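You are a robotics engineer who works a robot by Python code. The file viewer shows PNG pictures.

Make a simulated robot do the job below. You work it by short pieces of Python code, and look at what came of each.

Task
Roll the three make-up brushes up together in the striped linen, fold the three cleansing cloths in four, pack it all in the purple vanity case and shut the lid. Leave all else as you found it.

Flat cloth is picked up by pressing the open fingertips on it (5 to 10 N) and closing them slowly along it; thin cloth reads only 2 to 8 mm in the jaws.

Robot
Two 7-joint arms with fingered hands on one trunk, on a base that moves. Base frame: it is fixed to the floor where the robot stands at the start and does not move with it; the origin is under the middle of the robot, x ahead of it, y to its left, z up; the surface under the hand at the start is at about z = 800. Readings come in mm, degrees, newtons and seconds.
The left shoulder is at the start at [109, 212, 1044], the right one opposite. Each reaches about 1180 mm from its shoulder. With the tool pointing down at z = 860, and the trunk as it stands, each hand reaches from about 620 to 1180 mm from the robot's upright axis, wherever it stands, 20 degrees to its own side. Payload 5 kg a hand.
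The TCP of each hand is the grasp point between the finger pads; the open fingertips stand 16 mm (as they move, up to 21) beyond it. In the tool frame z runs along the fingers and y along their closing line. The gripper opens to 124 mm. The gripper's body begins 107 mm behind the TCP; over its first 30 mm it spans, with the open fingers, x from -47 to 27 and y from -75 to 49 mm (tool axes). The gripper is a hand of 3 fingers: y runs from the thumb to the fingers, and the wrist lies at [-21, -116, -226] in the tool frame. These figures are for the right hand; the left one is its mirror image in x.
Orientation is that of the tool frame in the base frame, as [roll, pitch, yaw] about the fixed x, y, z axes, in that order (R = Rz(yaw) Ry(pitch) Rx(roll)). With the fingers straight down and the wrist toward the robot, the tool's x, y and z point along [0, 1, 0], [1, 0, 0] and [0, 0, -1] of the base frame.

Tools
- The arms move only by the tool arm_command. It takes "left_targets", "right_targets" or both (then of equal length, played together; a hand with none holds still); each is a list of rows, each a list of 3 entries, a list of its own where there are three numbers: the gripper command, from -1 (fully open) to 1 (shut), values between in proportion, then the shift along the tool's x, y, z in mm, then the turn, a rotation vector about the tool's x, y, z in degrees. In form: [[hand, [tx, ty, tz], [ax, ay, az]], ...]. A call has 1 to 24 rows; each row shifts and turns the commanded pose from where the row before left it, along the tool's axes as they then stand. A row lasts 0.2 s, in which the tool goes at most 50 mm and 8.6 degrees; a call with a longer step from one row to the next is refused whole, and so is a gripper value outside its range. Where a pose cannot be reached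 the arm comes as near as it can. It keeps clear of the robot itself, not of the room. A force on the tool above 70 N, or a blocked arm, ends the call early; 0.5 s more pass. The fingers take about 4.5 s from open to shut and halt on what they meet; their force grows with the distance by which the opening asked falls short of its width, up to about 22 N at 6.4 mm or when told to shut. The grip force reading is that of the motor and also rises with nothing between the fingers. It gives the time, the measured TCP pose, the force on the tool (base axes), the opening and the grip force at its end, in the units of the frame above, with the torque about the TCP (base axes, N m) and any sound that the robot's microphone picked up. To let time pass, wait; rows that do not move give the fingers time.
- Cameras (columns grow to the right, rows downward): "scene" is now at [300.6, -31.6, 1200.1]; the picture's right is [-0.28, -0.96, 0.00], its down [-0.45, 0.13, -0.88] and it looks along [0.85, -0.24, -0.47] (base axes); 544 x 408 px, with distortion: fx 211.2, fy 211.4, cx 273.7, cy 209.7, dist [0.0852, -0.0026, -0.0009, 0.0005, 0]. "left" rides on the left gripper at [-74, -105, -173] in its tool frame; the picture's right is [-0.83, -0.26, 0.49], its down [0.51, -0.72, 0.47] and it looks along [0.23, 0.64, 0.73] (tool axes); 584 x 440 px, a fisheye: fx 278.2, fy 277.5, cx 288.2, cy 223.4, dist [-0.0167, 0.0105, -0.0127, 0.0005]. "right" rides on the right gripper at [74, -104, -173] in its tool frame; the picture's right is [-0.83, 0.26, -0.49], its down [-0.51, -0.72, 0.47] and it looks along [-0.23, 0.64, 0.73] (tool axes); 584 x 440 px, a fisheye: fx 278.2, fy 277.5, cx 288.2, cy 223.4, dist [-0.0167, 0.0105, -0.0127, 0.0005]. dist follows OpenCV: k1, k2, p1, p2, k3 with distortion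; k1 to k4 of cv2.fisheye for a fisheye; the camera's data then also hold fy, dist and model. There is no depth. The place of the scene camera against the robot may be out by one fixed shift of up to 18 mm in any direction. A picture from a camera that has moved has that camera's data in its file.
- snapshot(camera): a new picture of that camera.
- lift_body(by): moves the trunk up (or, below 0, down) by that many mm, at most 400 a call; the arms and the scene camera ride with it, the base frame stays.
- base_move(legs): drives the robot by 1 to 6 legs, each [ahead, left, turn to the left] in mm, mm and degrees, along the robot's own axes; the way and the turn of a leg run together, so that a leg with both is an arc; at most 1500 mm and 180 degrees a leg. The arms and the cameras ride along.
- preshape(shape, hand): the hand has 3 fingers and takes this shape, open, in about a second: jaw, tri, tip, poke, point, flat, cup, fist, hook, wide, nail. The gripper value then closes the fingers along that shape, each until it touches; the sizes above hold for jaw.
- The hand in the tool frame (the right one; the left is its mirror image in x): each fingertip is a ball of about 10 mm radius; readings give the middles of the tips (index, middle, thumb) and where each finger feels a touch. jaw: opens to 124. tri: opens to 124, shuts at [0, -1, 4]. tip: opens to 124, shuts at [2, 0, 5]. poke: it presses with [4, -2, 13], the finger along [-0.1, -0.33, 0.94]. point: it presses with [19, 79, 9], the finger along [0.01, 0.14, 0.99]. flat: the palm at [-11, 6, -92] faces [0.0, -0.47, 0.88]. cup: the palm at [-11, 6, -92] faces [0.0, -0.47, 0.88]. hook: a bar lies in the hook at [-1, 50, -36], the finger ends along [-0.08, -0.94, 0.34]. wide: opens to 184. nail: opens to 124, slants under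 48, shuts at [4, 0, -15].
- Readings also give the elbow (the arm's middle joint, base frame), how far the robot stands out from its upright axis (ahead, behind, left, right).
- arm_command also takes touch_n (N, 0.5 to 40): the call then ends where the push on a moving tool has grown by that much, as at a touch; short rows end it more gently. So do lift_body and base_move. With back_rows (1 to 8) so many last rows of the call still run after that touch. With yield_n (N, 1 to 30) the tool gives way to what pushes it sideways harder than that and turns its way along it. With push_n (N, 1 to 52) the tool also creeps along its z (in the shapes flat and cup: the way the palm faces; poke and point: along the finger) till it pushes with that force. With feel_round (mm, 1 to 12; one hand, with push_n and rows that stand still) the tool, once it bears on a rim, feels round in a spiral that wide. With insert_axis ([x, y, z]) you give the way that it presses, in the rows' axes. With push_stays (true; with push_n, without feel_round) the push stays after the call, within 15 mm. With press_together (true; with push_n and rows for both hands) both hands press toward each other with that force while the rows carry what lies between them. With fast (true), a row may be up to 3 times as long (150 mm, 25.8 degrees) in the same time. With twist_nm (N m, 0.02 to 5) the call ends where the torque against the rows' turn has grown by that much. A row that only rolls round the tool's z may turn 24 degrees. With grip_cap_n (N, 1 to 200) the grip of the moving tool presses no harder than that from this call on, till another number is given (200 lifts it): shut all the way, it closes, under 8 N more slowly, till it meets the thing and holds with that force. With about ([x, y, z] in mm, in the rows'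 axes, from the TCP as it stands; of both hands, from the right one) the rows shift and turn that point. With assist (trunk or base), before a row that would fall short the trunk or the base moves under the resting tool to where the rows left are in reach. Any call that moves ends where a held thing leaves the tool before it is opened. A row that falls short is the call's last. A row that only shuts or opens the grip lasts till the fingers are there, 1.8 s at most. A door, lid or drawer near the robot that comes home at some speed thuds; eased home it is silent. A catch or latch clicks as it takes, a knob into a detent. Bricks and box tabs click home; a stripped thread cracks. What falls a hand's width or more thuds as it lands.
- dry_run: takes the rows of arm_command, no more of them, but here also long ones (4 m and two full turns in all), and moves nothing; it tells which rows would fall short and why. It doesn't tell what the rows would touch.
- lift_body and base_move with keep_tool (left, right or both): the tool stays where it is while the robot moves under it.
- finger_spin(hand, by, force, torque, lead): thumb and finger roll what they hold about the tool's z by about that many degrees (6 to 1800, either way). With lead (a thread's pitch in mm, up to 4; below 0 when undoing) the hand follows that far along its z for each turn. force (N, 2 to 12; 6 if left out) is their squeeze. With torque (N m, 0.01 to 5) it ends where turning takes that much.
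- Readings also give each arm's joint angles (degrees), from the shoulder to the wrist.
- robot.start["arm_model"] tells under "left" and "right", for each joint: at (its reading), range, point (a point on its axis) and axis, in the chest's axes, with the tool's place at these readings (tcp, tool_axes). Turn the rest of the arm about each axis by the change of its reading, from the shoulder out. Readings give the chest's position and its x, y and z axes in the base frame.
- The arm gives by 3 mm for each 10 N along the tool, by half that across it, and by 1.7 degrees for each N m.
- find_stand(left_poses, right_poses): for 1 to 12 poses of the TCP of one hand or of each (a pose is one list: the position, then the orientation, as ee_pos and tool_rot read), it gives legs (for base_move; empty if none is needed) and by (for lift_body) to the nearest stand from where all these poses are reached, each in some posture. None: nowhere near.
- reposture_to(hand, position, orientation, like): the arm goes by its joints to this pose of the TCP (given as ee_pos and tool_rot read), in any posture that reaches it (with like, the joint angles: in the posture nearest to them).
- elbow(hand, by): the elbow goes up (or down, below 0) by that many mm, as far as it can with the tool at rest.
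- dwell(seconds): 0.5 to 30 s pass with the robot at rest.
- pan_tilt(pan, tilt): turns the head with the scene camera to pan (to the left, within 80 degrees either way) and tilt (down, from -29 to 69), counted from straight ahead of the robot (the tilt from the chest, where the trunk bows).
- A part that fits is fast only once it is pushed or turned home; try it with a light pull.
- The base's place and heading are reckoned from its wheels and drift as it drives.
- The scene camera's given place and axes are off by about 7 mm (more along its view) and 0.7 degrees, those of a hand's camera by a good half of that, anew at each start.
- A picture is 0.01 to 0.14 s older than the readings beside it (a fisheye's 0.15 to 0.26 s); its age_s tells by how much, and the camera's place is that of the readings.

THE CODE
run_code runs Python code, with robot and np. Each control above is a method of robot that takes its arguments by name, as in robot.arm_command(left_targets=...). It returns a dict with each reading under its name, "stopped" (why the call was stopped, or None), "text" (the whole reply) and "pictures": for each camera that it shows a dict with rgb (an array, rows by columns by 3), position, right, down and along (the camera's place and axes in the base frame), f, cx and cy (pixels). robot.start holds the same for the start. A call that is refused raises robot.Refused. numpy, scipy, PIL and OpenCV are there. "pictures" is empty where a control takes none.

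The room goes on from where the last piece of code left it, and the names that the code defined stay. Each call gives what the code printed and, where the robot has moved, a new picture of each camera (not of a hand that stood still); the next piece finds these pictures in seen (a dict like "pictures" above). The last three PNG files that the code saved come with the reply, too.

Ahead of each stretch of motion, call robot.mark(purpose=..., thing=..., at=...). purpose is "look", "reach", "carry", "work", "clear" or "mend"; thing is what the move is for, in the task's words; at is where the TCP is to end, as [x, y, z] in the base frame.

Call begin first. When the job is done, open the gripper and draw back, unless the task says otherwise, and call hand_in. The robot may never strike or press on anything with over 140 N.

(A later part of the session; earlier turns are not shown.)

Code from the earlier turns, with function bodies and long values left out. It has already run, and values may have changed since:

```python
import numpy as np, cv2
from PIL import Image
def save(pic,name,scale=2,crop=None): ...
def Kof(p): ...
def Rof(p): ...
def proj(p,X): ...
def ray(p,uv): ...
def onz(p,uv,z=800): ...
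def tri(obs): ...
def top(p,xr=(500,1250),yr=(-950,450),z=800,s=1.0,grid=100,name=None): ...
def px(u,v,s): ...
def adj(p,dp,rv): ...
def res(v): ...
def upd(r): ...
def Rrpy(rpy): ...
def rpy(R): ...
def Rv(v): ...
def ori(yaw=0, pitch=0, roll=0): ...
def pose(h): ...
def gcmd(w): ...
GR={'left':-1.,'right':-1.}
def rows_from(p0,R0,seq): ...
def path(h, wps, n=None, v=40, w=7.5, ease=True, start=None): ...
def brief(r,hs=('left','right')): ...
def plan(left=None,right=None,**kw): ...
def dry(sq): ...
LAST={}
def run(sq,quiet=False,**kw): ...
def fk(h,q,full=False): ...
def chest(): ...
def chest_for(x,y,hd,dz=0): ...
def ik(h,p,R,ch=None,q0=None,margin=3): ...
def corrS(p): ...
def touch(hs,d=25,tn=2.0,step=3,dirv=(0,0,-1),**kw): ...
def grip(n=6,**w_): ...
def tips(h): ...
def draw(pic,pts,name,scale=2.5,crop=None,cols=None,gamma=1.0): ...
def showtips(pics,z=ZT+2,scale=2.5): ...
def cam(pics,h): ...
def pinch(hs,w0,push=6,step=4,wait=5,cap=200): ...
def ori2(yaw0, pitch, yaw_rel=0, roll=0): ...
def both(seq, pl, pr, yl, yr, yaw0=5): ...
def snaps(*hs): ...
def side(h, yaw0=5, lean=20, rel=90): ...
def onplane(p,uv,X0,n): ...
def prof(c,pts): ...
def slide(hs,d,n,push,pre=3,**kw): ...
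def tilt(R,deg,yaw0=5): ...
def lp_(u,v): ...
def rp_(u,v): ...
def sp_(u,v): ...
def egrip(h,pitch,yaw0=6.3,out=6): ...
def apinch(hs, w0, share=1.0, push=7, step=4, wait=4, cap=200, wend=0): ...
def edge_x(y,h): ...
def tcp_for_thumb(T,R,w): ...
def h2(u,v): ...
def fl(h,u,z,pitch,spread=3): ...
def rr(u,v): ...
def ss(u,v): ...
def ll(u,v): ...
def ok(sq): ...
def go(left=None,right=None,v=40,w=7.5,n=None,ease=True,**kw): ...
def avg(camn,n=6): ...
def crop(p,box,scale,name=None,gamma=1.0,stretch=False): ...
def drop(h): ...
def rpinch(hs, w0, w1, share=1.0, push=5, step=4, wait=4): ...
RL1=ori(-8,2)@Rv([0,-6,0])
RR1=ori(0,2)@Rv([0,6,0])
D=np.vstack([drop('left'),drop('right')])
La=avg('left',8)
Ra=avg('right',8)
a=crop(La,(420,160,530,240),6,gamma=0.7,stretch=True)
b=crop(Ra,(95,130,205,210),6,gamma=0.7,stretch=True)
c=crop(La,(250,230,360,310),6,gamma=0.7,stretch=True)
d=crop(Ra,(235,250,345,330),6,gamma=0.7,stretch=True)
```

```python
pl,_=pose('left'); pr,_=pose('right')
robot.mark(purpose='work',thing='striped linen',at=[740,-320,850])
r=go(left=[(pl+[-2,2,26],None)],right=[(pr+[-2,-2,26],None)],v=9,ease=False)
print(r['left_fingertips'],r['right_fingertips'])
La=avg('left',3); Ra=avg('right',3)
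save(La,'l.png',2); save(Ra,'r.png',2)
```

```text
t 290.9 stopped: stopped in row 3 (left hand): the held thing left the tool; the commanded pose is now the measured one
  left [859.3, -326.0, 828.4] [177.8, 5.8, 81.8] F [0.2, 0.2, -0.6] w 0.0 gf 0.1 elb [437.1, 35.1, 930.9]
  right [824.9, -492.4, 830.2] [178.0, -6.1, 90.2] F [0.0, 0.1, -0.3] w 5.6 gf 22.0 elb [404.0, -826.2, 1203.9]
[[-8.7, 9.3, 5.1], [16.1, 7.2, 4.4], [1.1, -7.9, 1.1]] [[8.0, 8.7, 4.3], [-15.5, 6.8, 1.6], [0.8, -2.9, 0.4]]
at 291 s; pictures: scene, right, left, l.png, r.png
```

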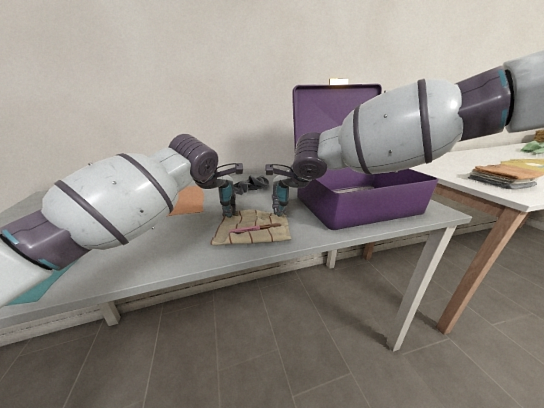

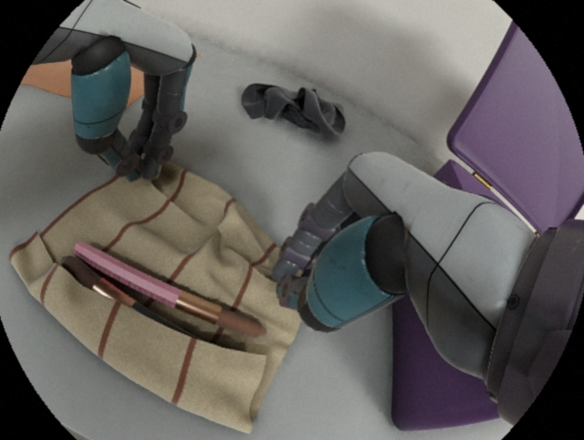

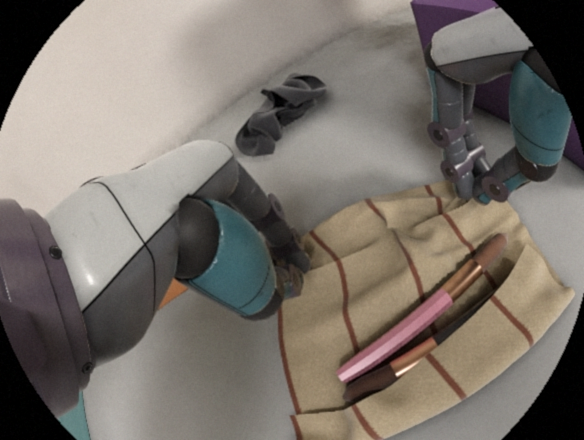

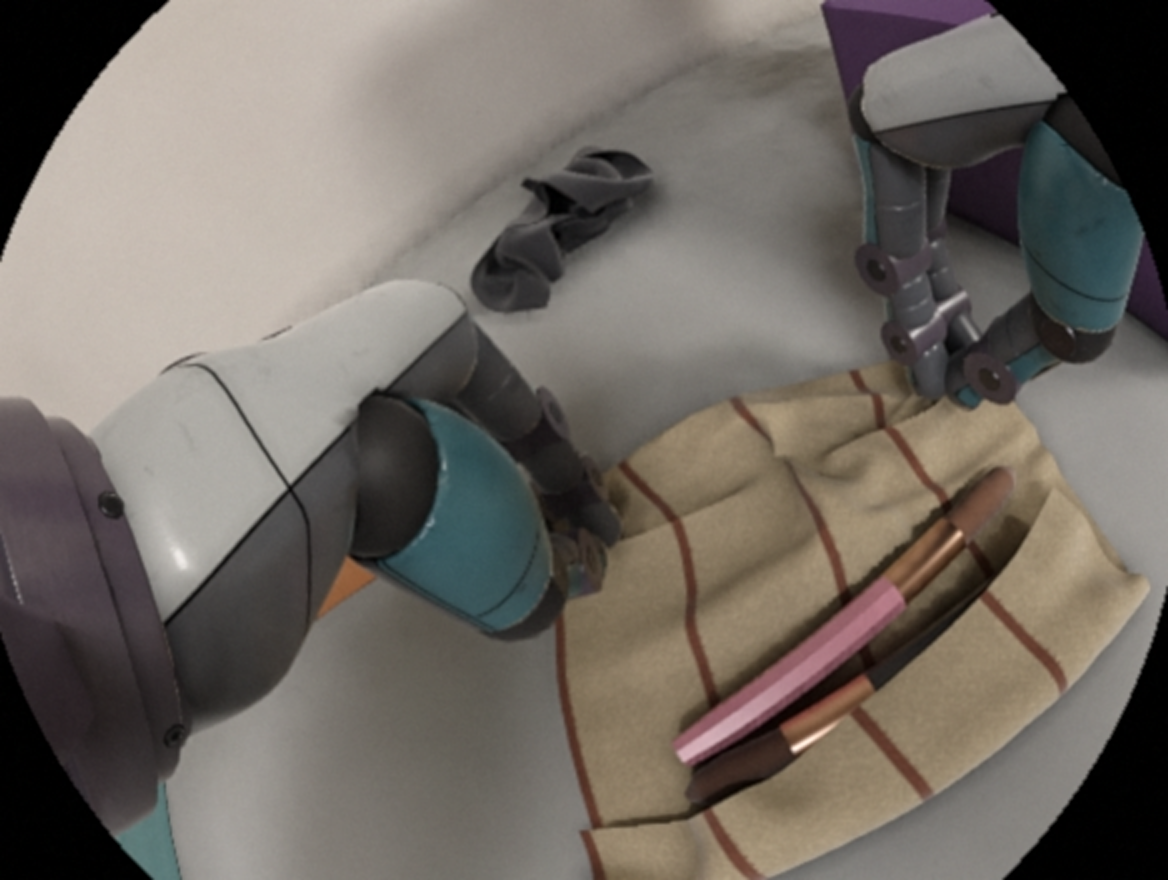

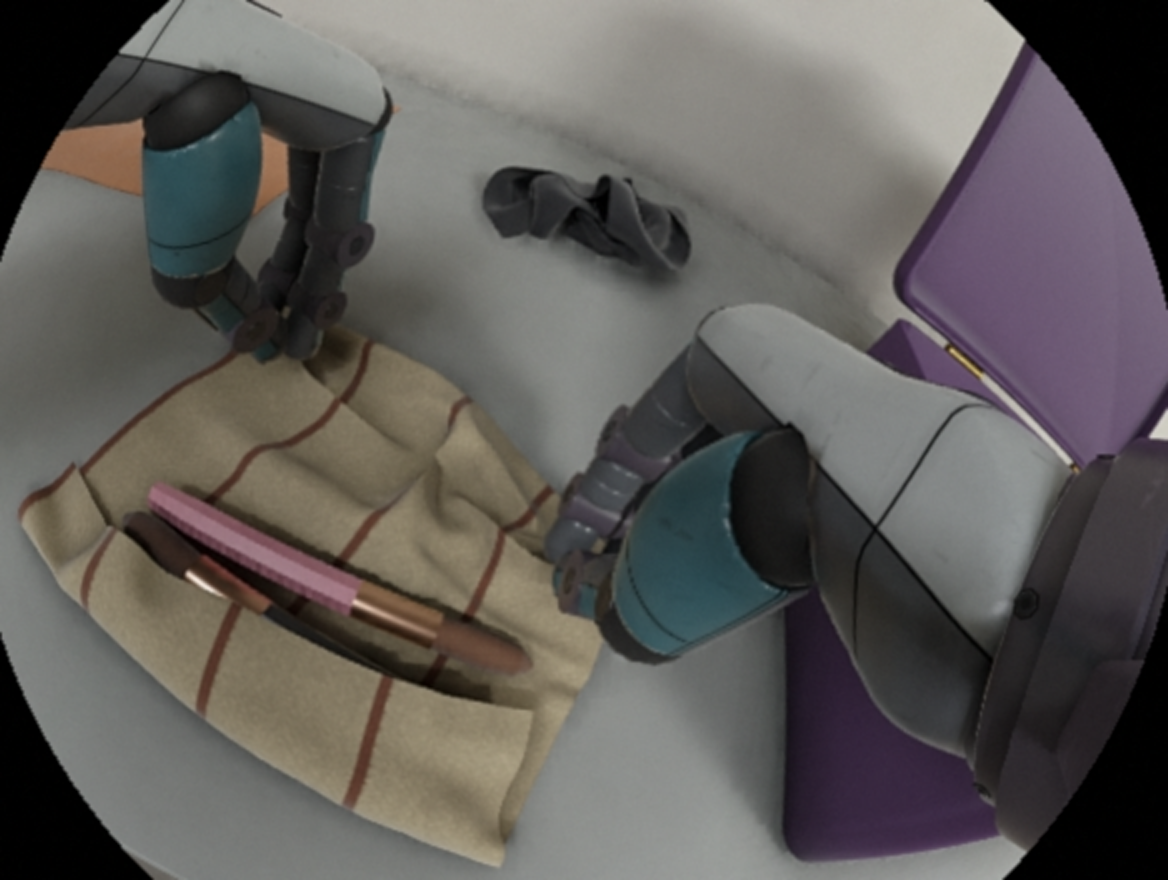

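```python
La=avg('left',8); Ra=avg('right',8); Sa=avg('scene',8)
a=crop(La,(420,160,530,240),6,gamma=0.7,stretch=True); b=crop(Ra,(95,130,205,210),6,gamma=0.7,stretch=True)
c=crop(La,(250,230,360,310),6,gamma=0.7,stretch=True); d=crop(Ra,(235,250,345,330),6,gamma=0.7,stretch=True)
Image.fromarray(np.vstack([np.hstack([a,d]),np.hstack([b,c])])).save('t.png')
crop(Sa,(200,175,310,255),9,'s.png',stretch=True);
for a,b in [((673,519),(340,402)),((888,429),(501,530)),((620,464),(370,341)),((857,372),(548,487)),((732,399),(467,398)),((583,832),(73,464))]:
    print(tri([(La,np.array(a)/2-0.25),(Ra,np.array(b)/2-0.25)]))
```

```text
(array([ 864.7, -369. ,  798.9]), [2.6, 2.6])
(array([ 832.3, -459.8,  815.4]), [1.8, 1.8])
(array([ 902.6, -362.7,  804. ]), [2.4, 2.4])
(array([ 865.8, -472.4,  811.1]), [1.8, 1.8])
(array([ 893.3, -421.1,  809.7]), [2.4, 2.4])
(array([ 767.4, -275. ,  791.6]), [0.8, 0.8])
at 291 s; pictures: t.png, s.png
```

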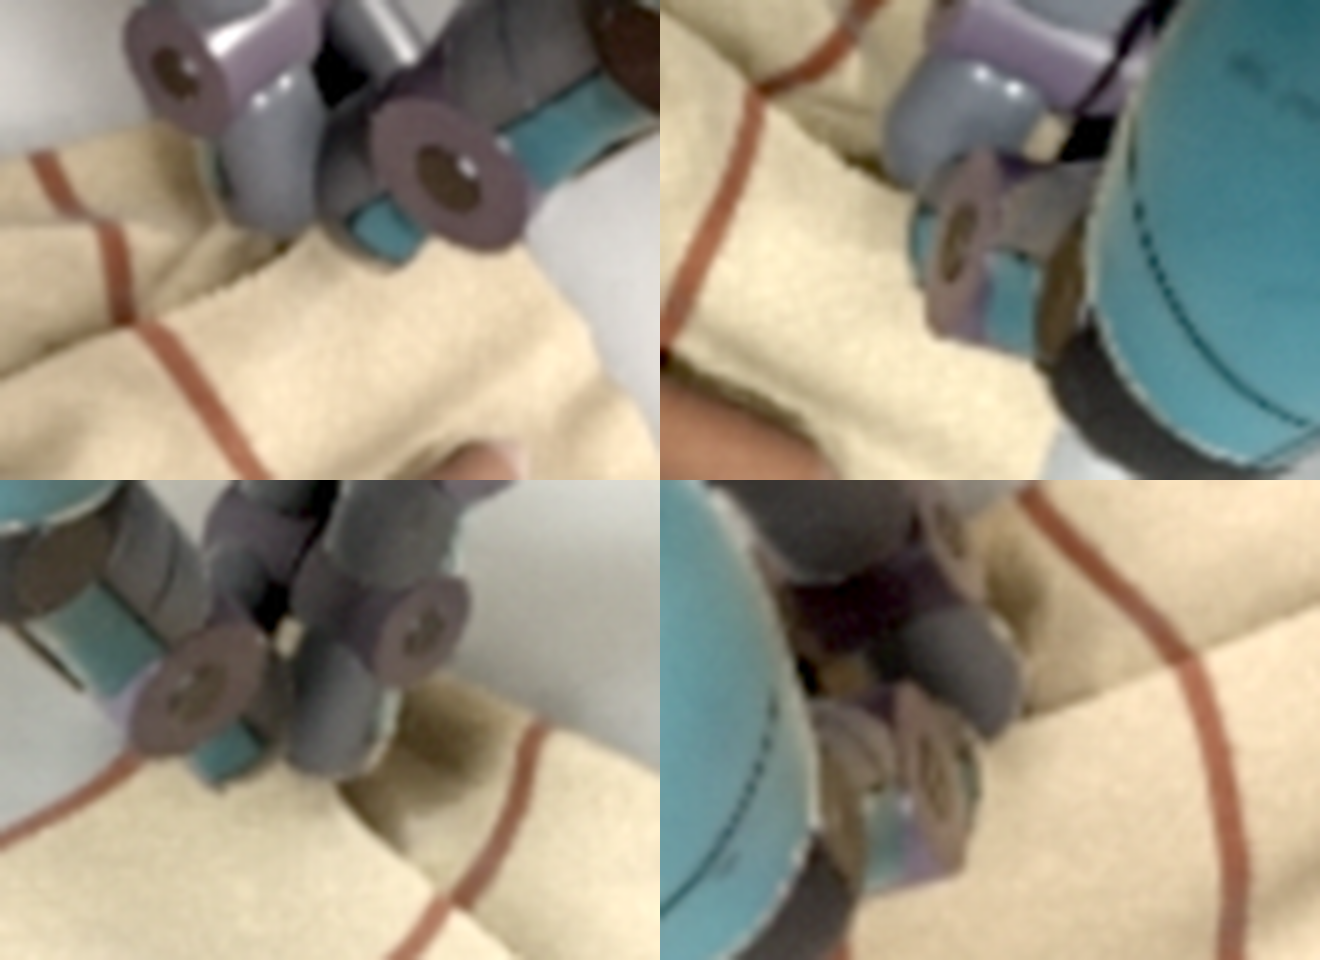

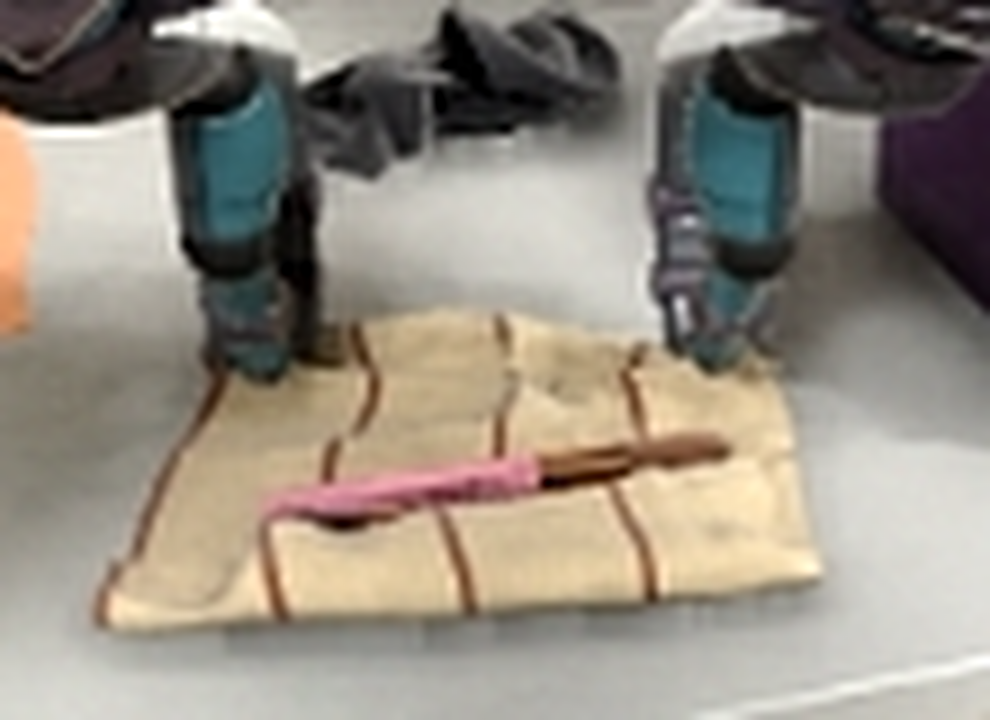

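```python
def RF(h,yaw,pitch,out=6): return ori(yaw,pitch)@Rv([0,out*(1 if h=='right' else -1),0])
GR['left']=1; GR['right']=1
r=go(left=[((850,-324,846),RF('left',-8,3),1),((823,-319,882),RF('left',-6,8),1),((781,-313,897),RF('left',-4,14),1),((728,-308,890),RF('left',-1,20),1)],
     right=[((821,-492,837),RF('right',0,3),1),((812,-490,847),RF('right',2,8),1),((786,-486,860),RF('right',4,14),1),((746,-482,863),RF('right',7,20),1)],v=14)
print(r['left_fingertips'],r['right_fingertips'])
La=avg('left',3); Ra=avg('right',3); Sa=avg('scene',4)
save(La,'l.png',2); save(Ra,'r.png',2); crop(Sa,(190,165,320,265),8,'s.png',stretch=True);
```

```text
t 294.2 stopped: None
  left [728.0, -307.8, 889.7] [159.7, 5.7, 87.1] F [0.4, 0.0, 0.1] w 0.0 gf 2.9 elb [382.0, 124.1, 906.0]
  right [745.9, -481.3, 863.2] [159.7, -5.5, 99.2] F [0.2, -0.4, 0.0] w 5.5 gf 22.4 elb [344.9, -903.0, 1176.9]
[[-8.8, 6.3, 5.0], [16.0, 3.5, 3.3], [1.1, -7.2, 2.9]] [[8.0, 8.7, 4.3], [-15.5, 6.8, 1.6], [0.8, -2.9, 0.4]]
at 294 s; pictures: scene, right, left, l.png, r.png, s.png
```

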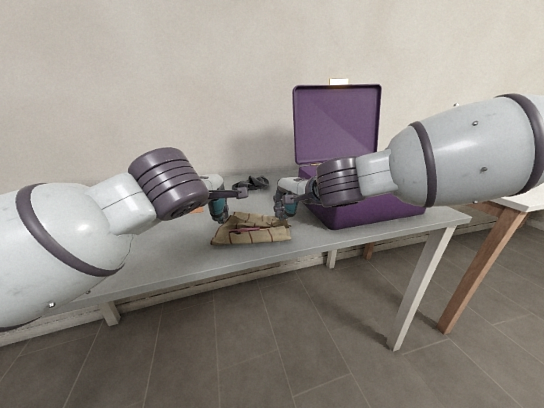

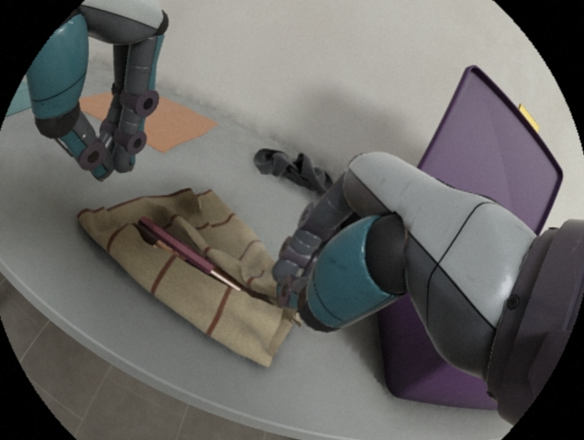

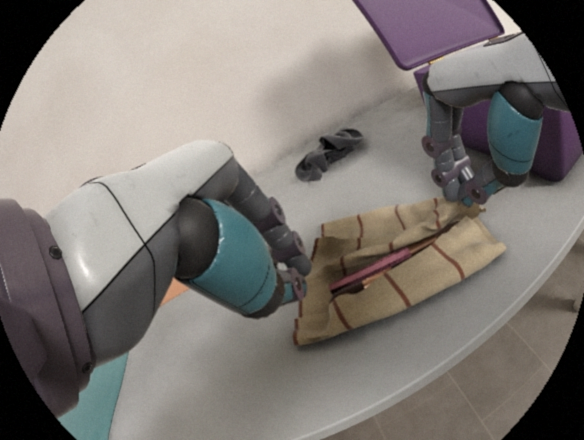

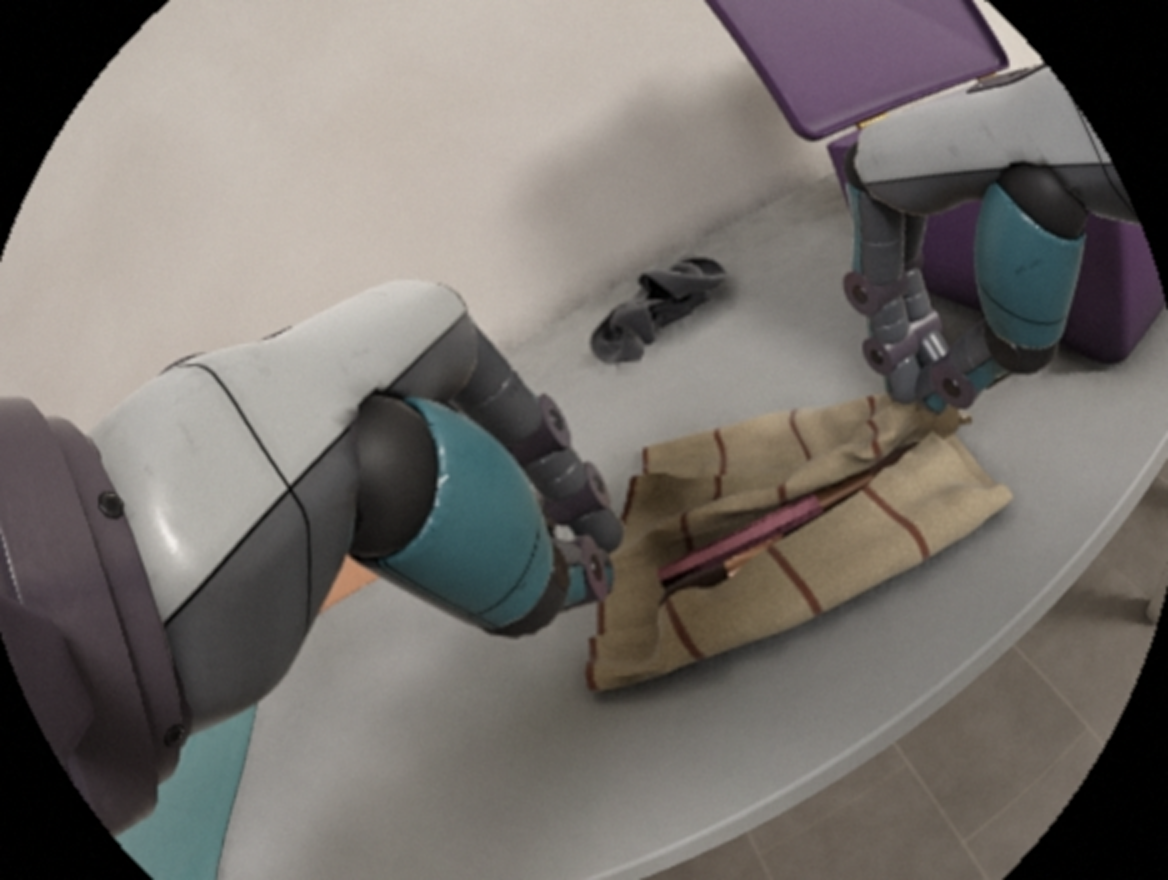

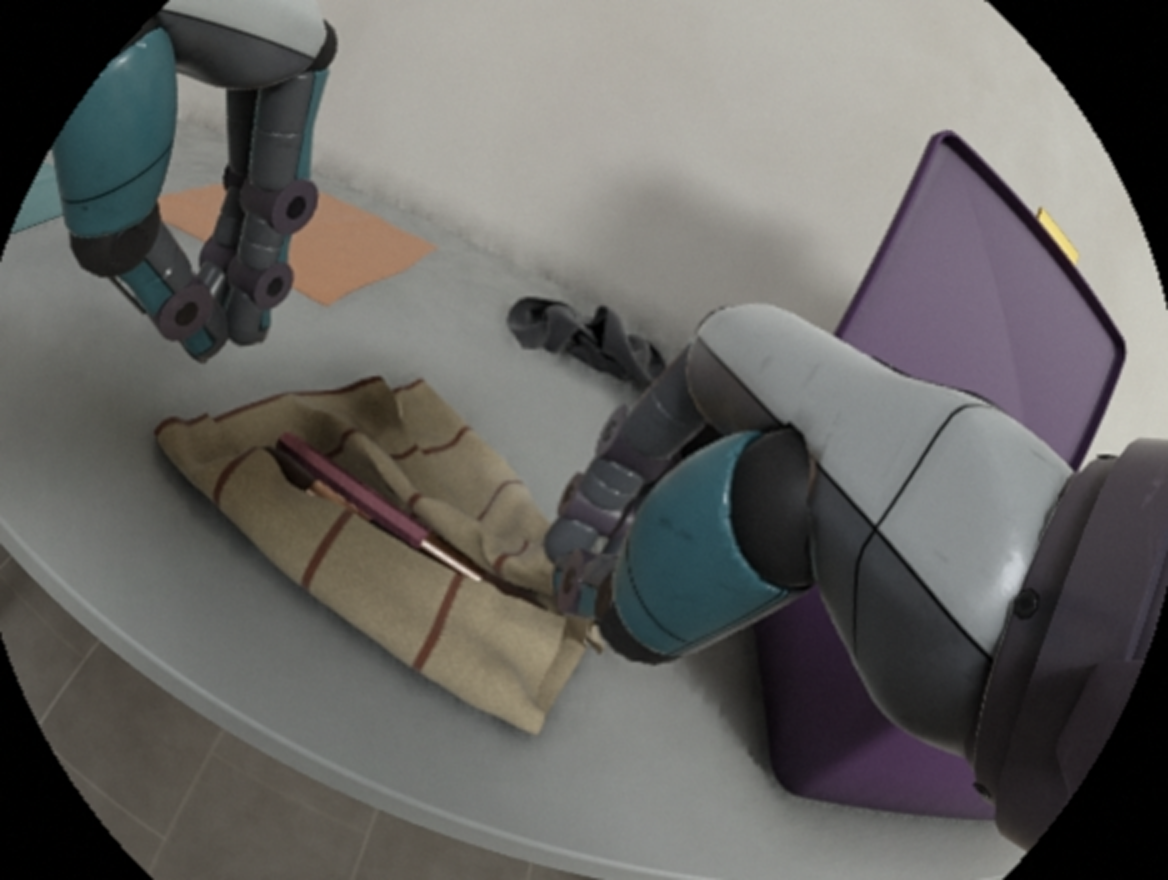

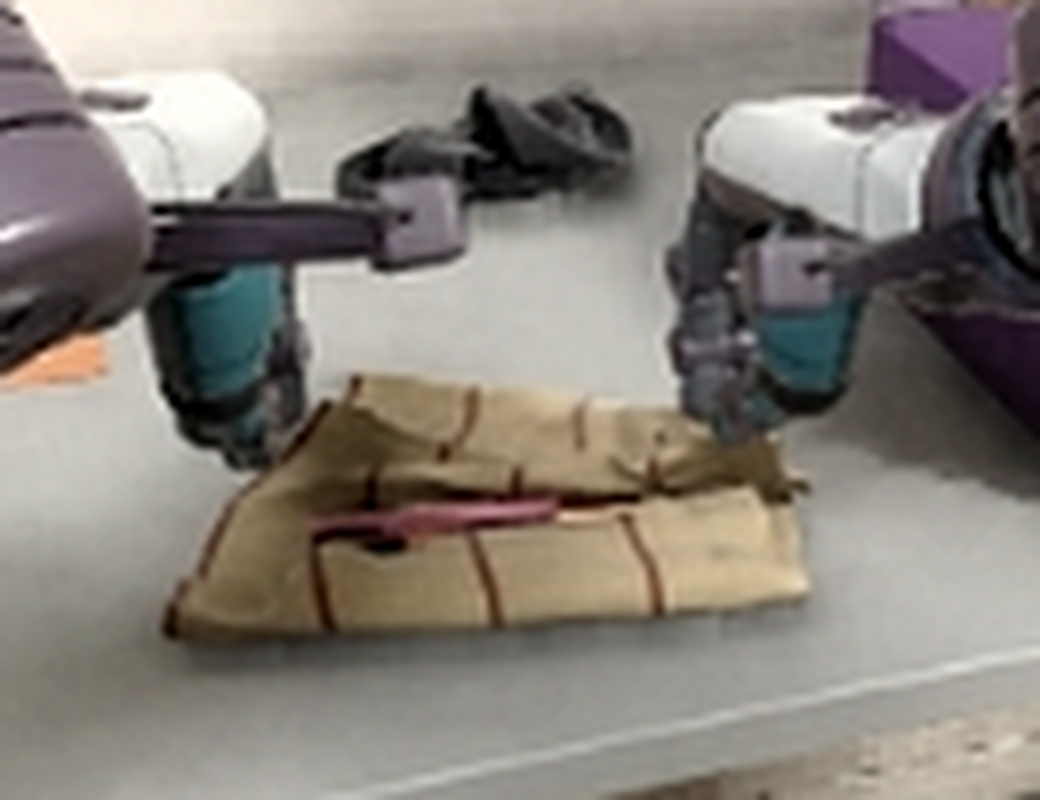

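```python
La=avg('left',8); Ra=avg('right',8)
crop(La,(280,190,460,350),6,'l.png',gamma=0.8,stretch=True); crop(Ra,(110,170,300,310),6,'r.png',gamma=0.8,stretch=True)
for a,b in [((636,477),(383,379)),((645,449),(422,381)),((718,430),(470,428)),((719,478),(417,449)),((685,513),(352,433)),((796,411),(515,482)),((783,486),(415,494)),((588,684),(157,431))]:
    print(tri([(La,np.array(a)/2-0.25),(Ra,np.array(b)/2-0.25)]))
```

```text
(array([ 867.3, -334.9,  809.7]), [2.6, 2.6])
(array([ 909. , -347.4,  798.6]), [3.1, 3.1])
(array([ 876.4, -398.5,  806.4]), [2.6, 2.6])
(array([ 835.2, -382.3,  802. ]), [2.8, 2.8])
(array([ 801.4, -354.4,  816.1]), [4.5, 4.5])
(array([ 829. , -441.4,  823.3]), [3.5, 3.5])
(array([ 771.5, -405.6,  828.9]), [3.1, 3.1])
(array([ 733.8, -273. ,  799.1]), [3.2, 3.2])
at 294 s; pictures: l.png, r.png
```

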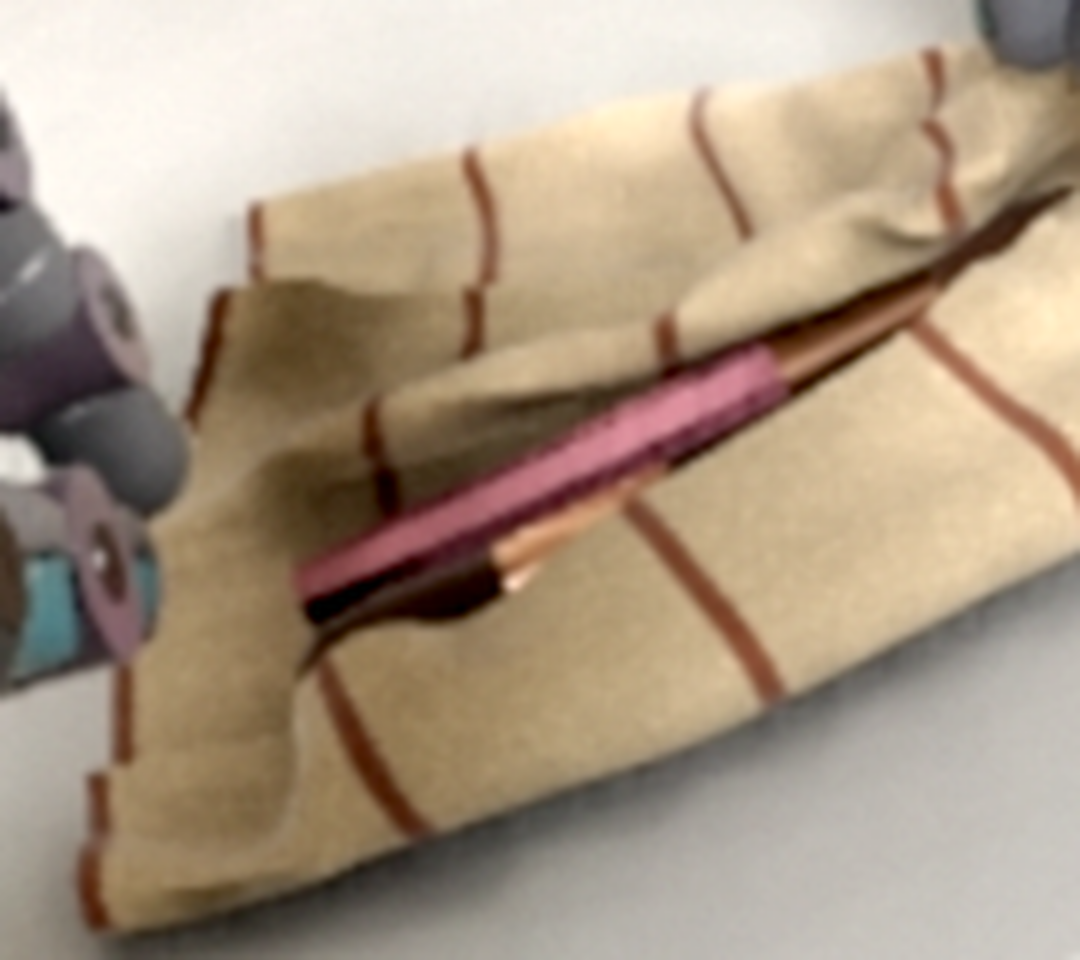

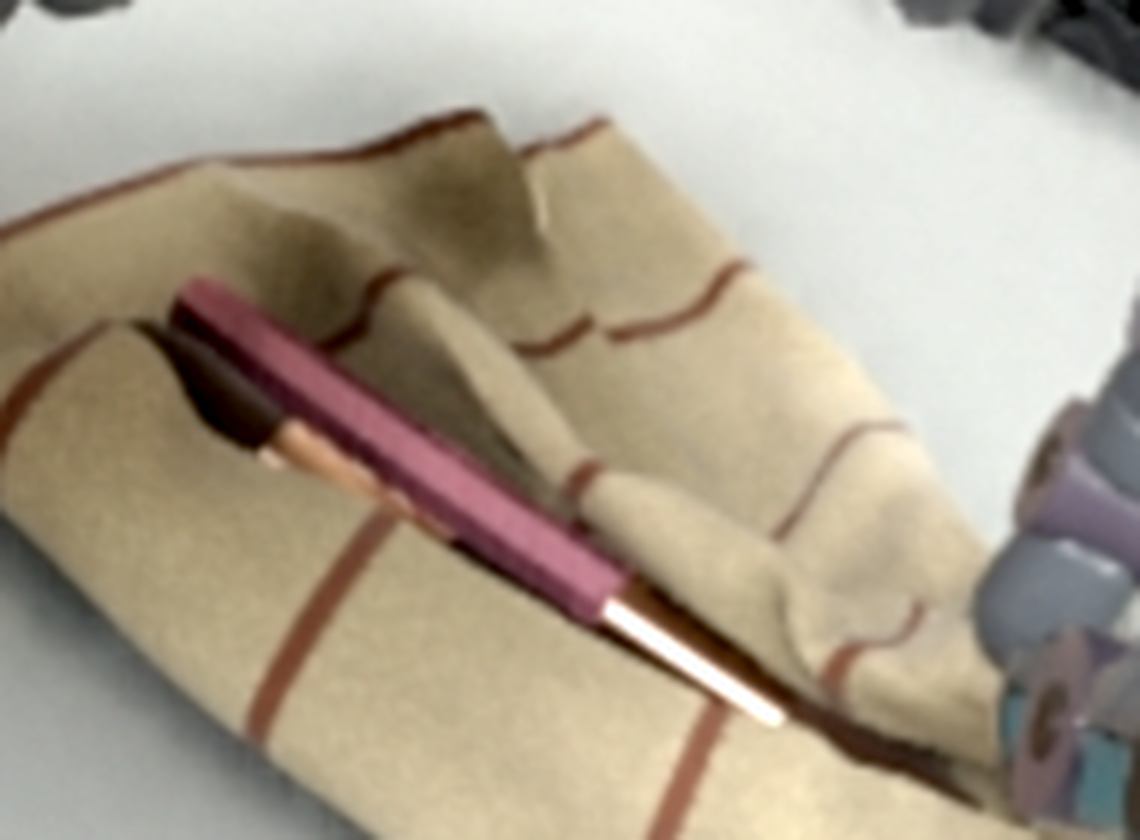

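```python
robot.mark(purpose='mend',thing='striped linen',at=[864,-345,812])
RL2=ori(-30,2)
r=go(left=[((800,-325,888),RF('left',-16,10,3),gcmd(36)),((855,-341,866),RL2,gcmd(36)),((860,-344,846),RL2,gcmd(36))],v=25)
La=avg('left',4); Ra=avg('right',4)
print(tips('left'))
D=drop('left'); D[:,2]=799
draw(La,D,'l.png',2); draw(Ra,D,'r.png',2)
top(La,(780,940),(-460,-280),z=800,s=4,grid=20,name='t.png');
```

```text
t 296.3 stopped: None
  left [859.8, -345.1, 846.0] [178.1, 0.3, 59.9] F [0.0, 0.0, 0.3] w 34.3 gf 0.2 elb [446.7, 24.0, 955.2]
[[ 879.4 -367.1  842.3]
 [ 892.1 -345.4  842.5]
 [ 834.2 -330.1  840.7]]
at 296 s; pictures: scene, left, l.png, r.png, t.png
```

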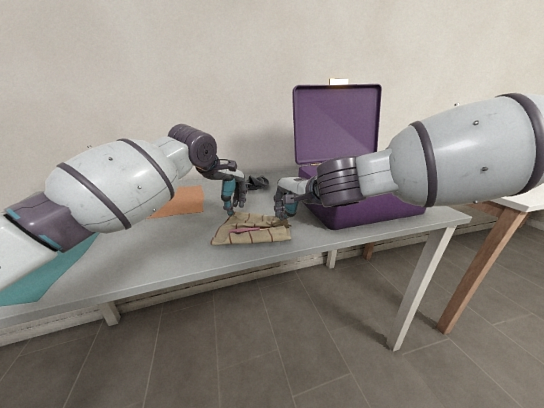

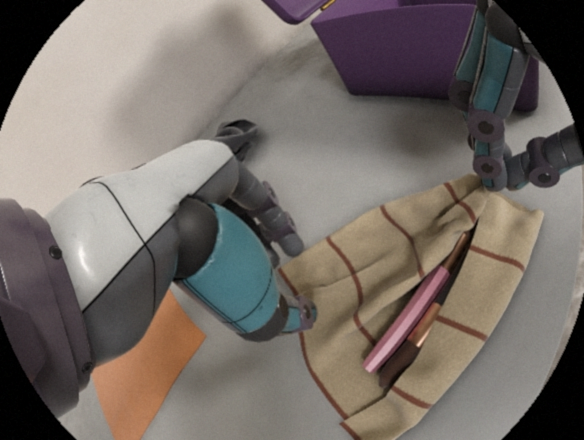

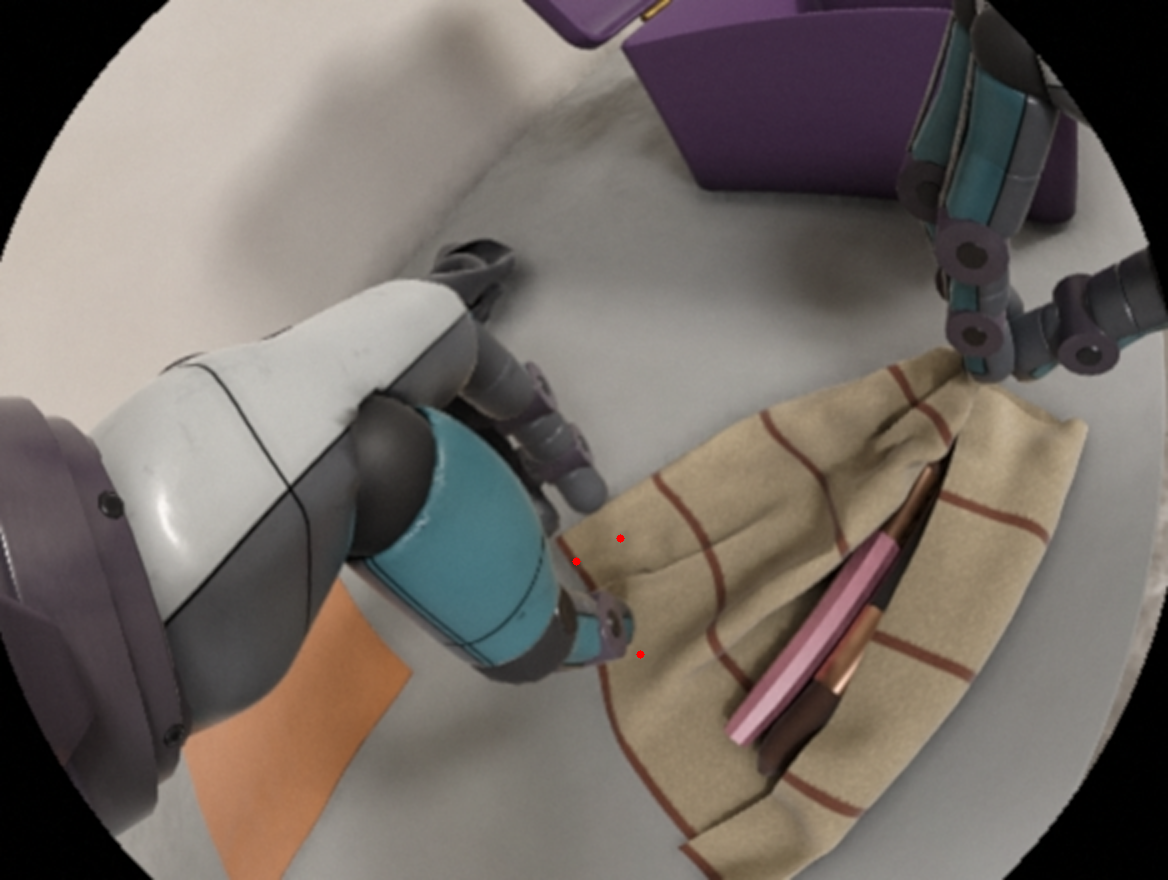

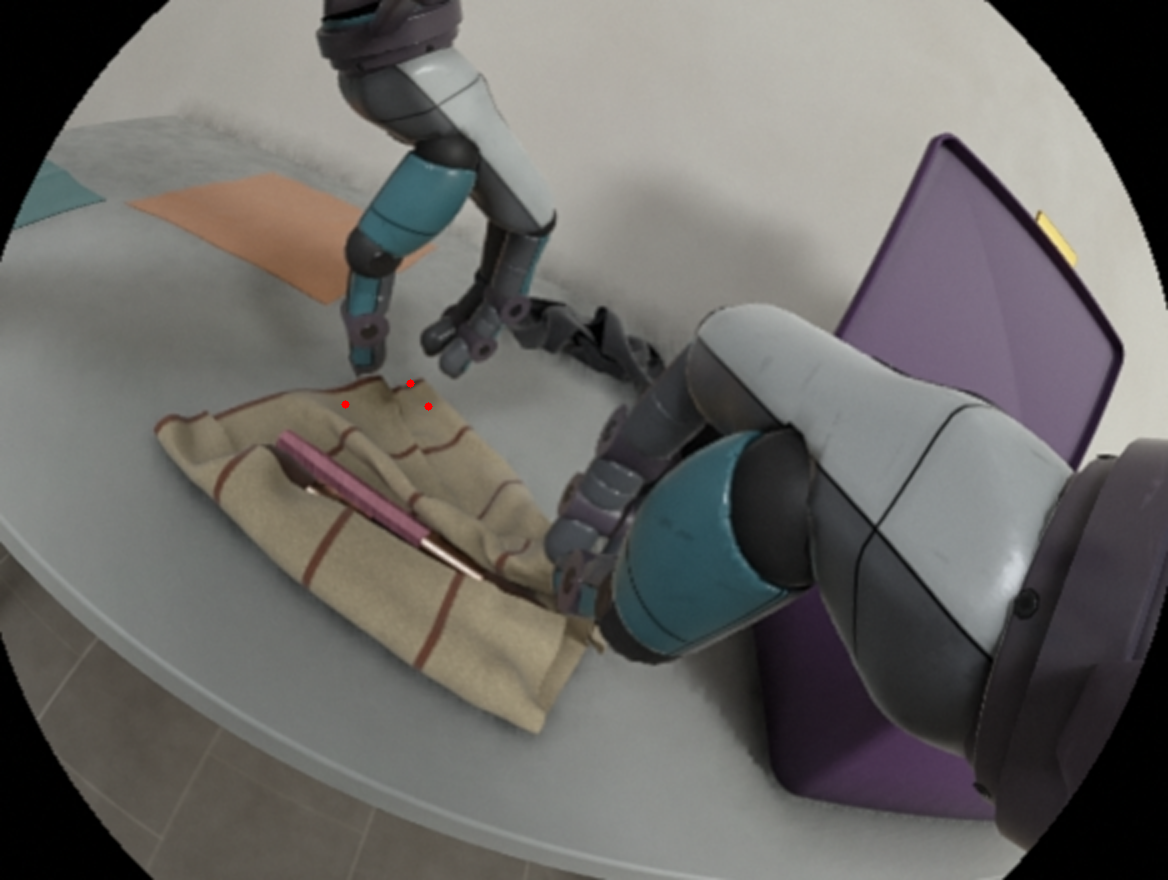

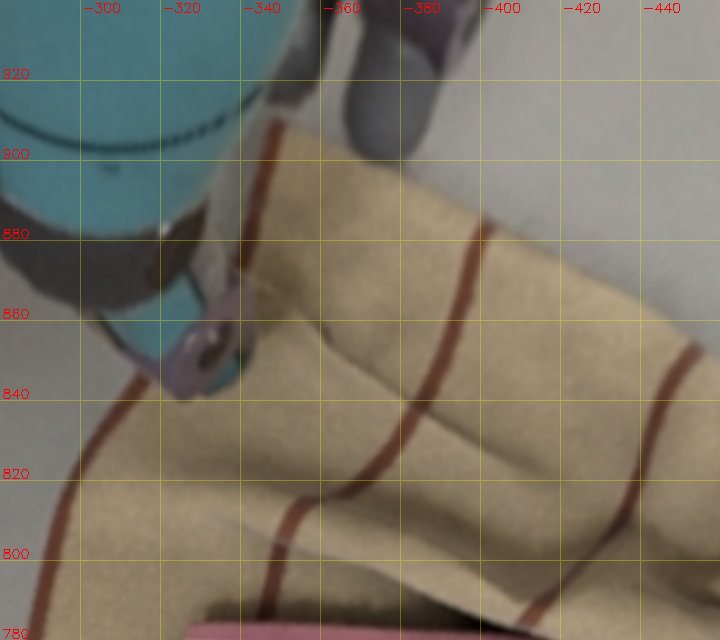

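```python
def bpinch(hs,w0,share=0.0,push=7,step=4,wait=4,dp=2.0,cap=200):
    # like apinch, but the hand tips toward the thumb by dp degrees as it closes, so the thumb stays down
    ws=[w0]*wait+list(np.arange(w0-step,3,-step))+[0,0]
    sq={}
    for h in hs:
        p_,R_=pose(h); sh=share[h] if isinstance(share,dict) else share
        s=[]
        for x in ws:
            x_=max(x,8); f=(1/(x_+20)-1/(w0+20))/(1/28-1/(w0+20))
            s.append((p_+R_[:,1]*sh*(w0-max(x,4))/2,R_@Rv([-dp*f,0,0]),gcmd(x)))
        sq[h]=s
    r=run(sq,push_n=push,grip_cap_n=cap)
    for h in hs: print(r[h+'_fingertips'],r.get(h+'_touch'))
    return r
# sign check: pitch up equals a negative turn about tool x
print(np.round(ori(0,2)@Rv([-2,0,0])-ori(0,4),4))
r=go(left=[((863,-353,832),RL2,gcmd(38)),((863,-354,817),RL2,gcmd(38))],v=10,touch_n=3)
r=bpinch(['left'],38,share=0,push=7,dp=2)
La=avg('left',6); Ra=avg('right',6)
a=crop(La,(250,220,380,330),6,gamma=0.7,stretch=True); b=crop(Ra,(140,140,270,250),6,gamma=0.7,stretch=True)
Image.fromarray(np.hstack([a,b])).save('t.png')
```

```text
[[0. 0. 0.]
 [0. 0. 0.]
 [0. 0. 0.]]
t 297.9 stopped: None
  left [862.8, -353.4, 816.7] [178.2, -0.2, 60.0] F [0.0, 0.0, 0.1] w 36.5 gf 0.0 elb [446.9, 17.1, 944.3]
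t 301.2 stopped: None
  left [863.4, -353.1, 809.3] [175.7, -0.1, 60.1] F [0.2, 1.2, 8.1] w 6.9 gf 21.6 elb [440.8, 25.0, 932.9]
[[-8.9, 11.1, 4.0], [15.0, 6.8, 1.8], [-0.2, -6.1, 1.2]] [[-14.5, 10.9, 15.3], None, [-6.3, -8.5, 14.1]]
at 305 s; pictures: scene, left, t.png
```

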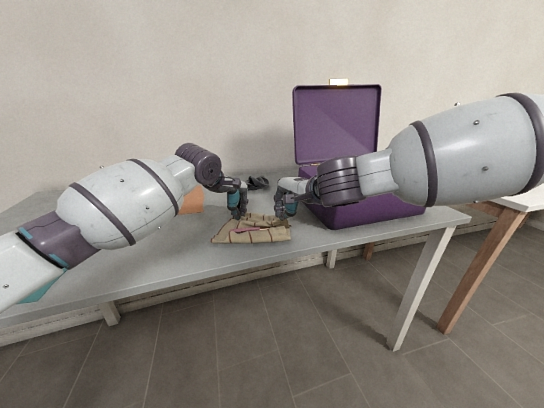

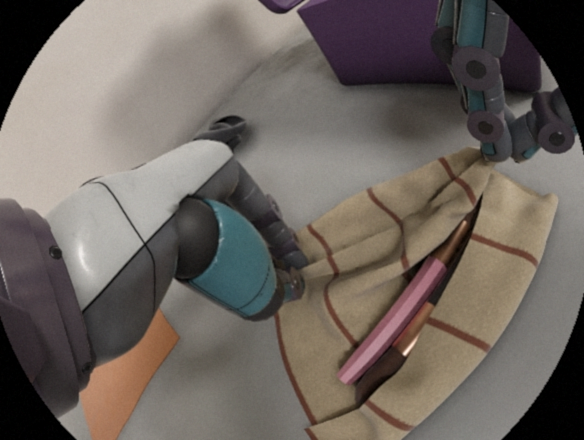

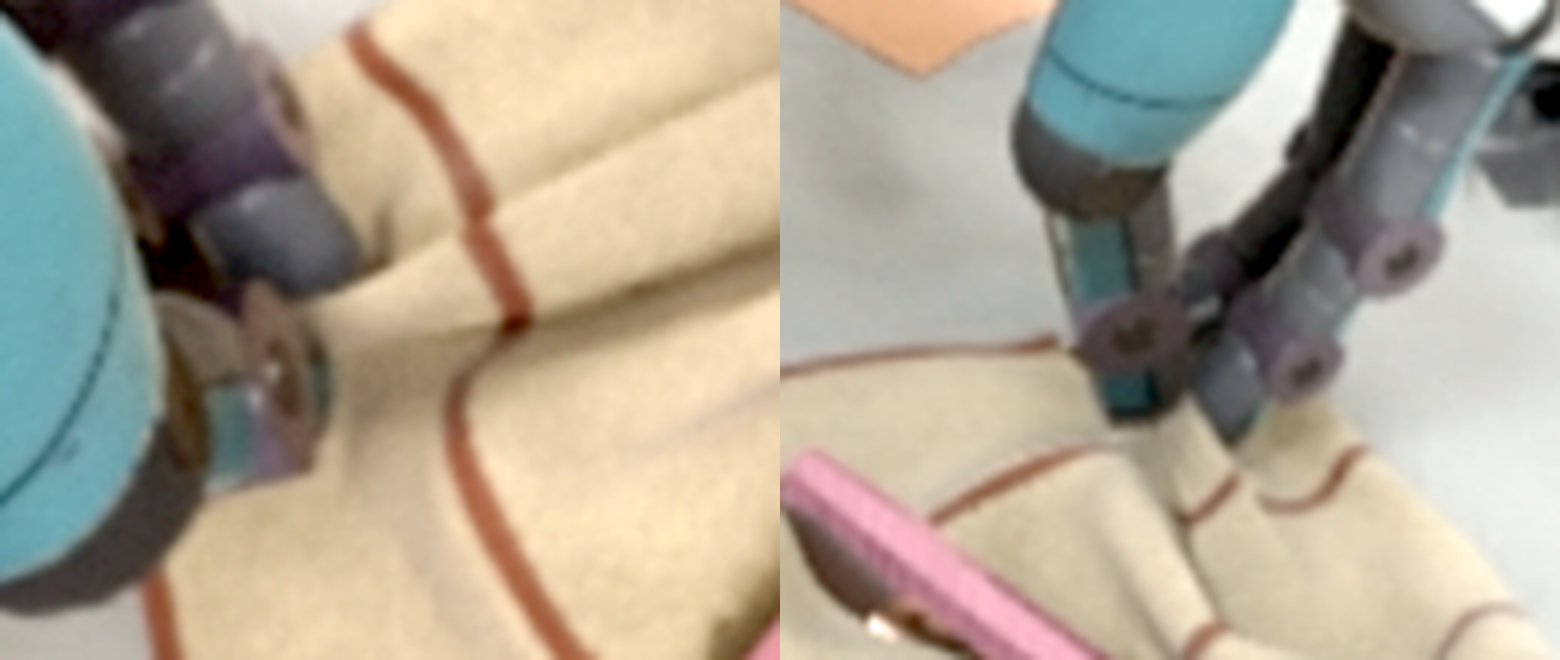

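```python
robot.mark(purpose='work',thing='striped linen',at=[735,-310,888])
r=go(left=[((859,-350,830),ori(-30,4),1),((835,-337,870),RF('left',-25,7,1),1),((790,-322,895),RF('left',-16,12,3),1),((738,-311,890),RF('left',-7,18,5),1)],v=14)
print(r['left_fingertips'],r['right_fingertips'])
La=avg('left',3); Ra=avg('right',3); Sa=avg('scene',4)
save(La,'l.png',2); save(Ra,'r.png',2); crop(Sa,(190,165,320,265),8,'s.png',stretch=True);
```

```text
t 309.4 stopped: None
  left [738.8, -311.2, 886.2] [162.3, 4.3, 81.1] F [0.3, -0.1, -0.3] w 2.3 gf 22.3 elb [385.0, 125.0, 914.0]
[[-8.3, 10.2, 5.1], [15.4, 7.1, 2.8], [0.8, -4.9, 0.9]] [[8.0, 8.7, 4.3], [-15.5, 6.8, 1.6], [0.8, -2.9, 0.4]]
at 309 s; pictures: scene, left, l.png, r.png, s.png
```

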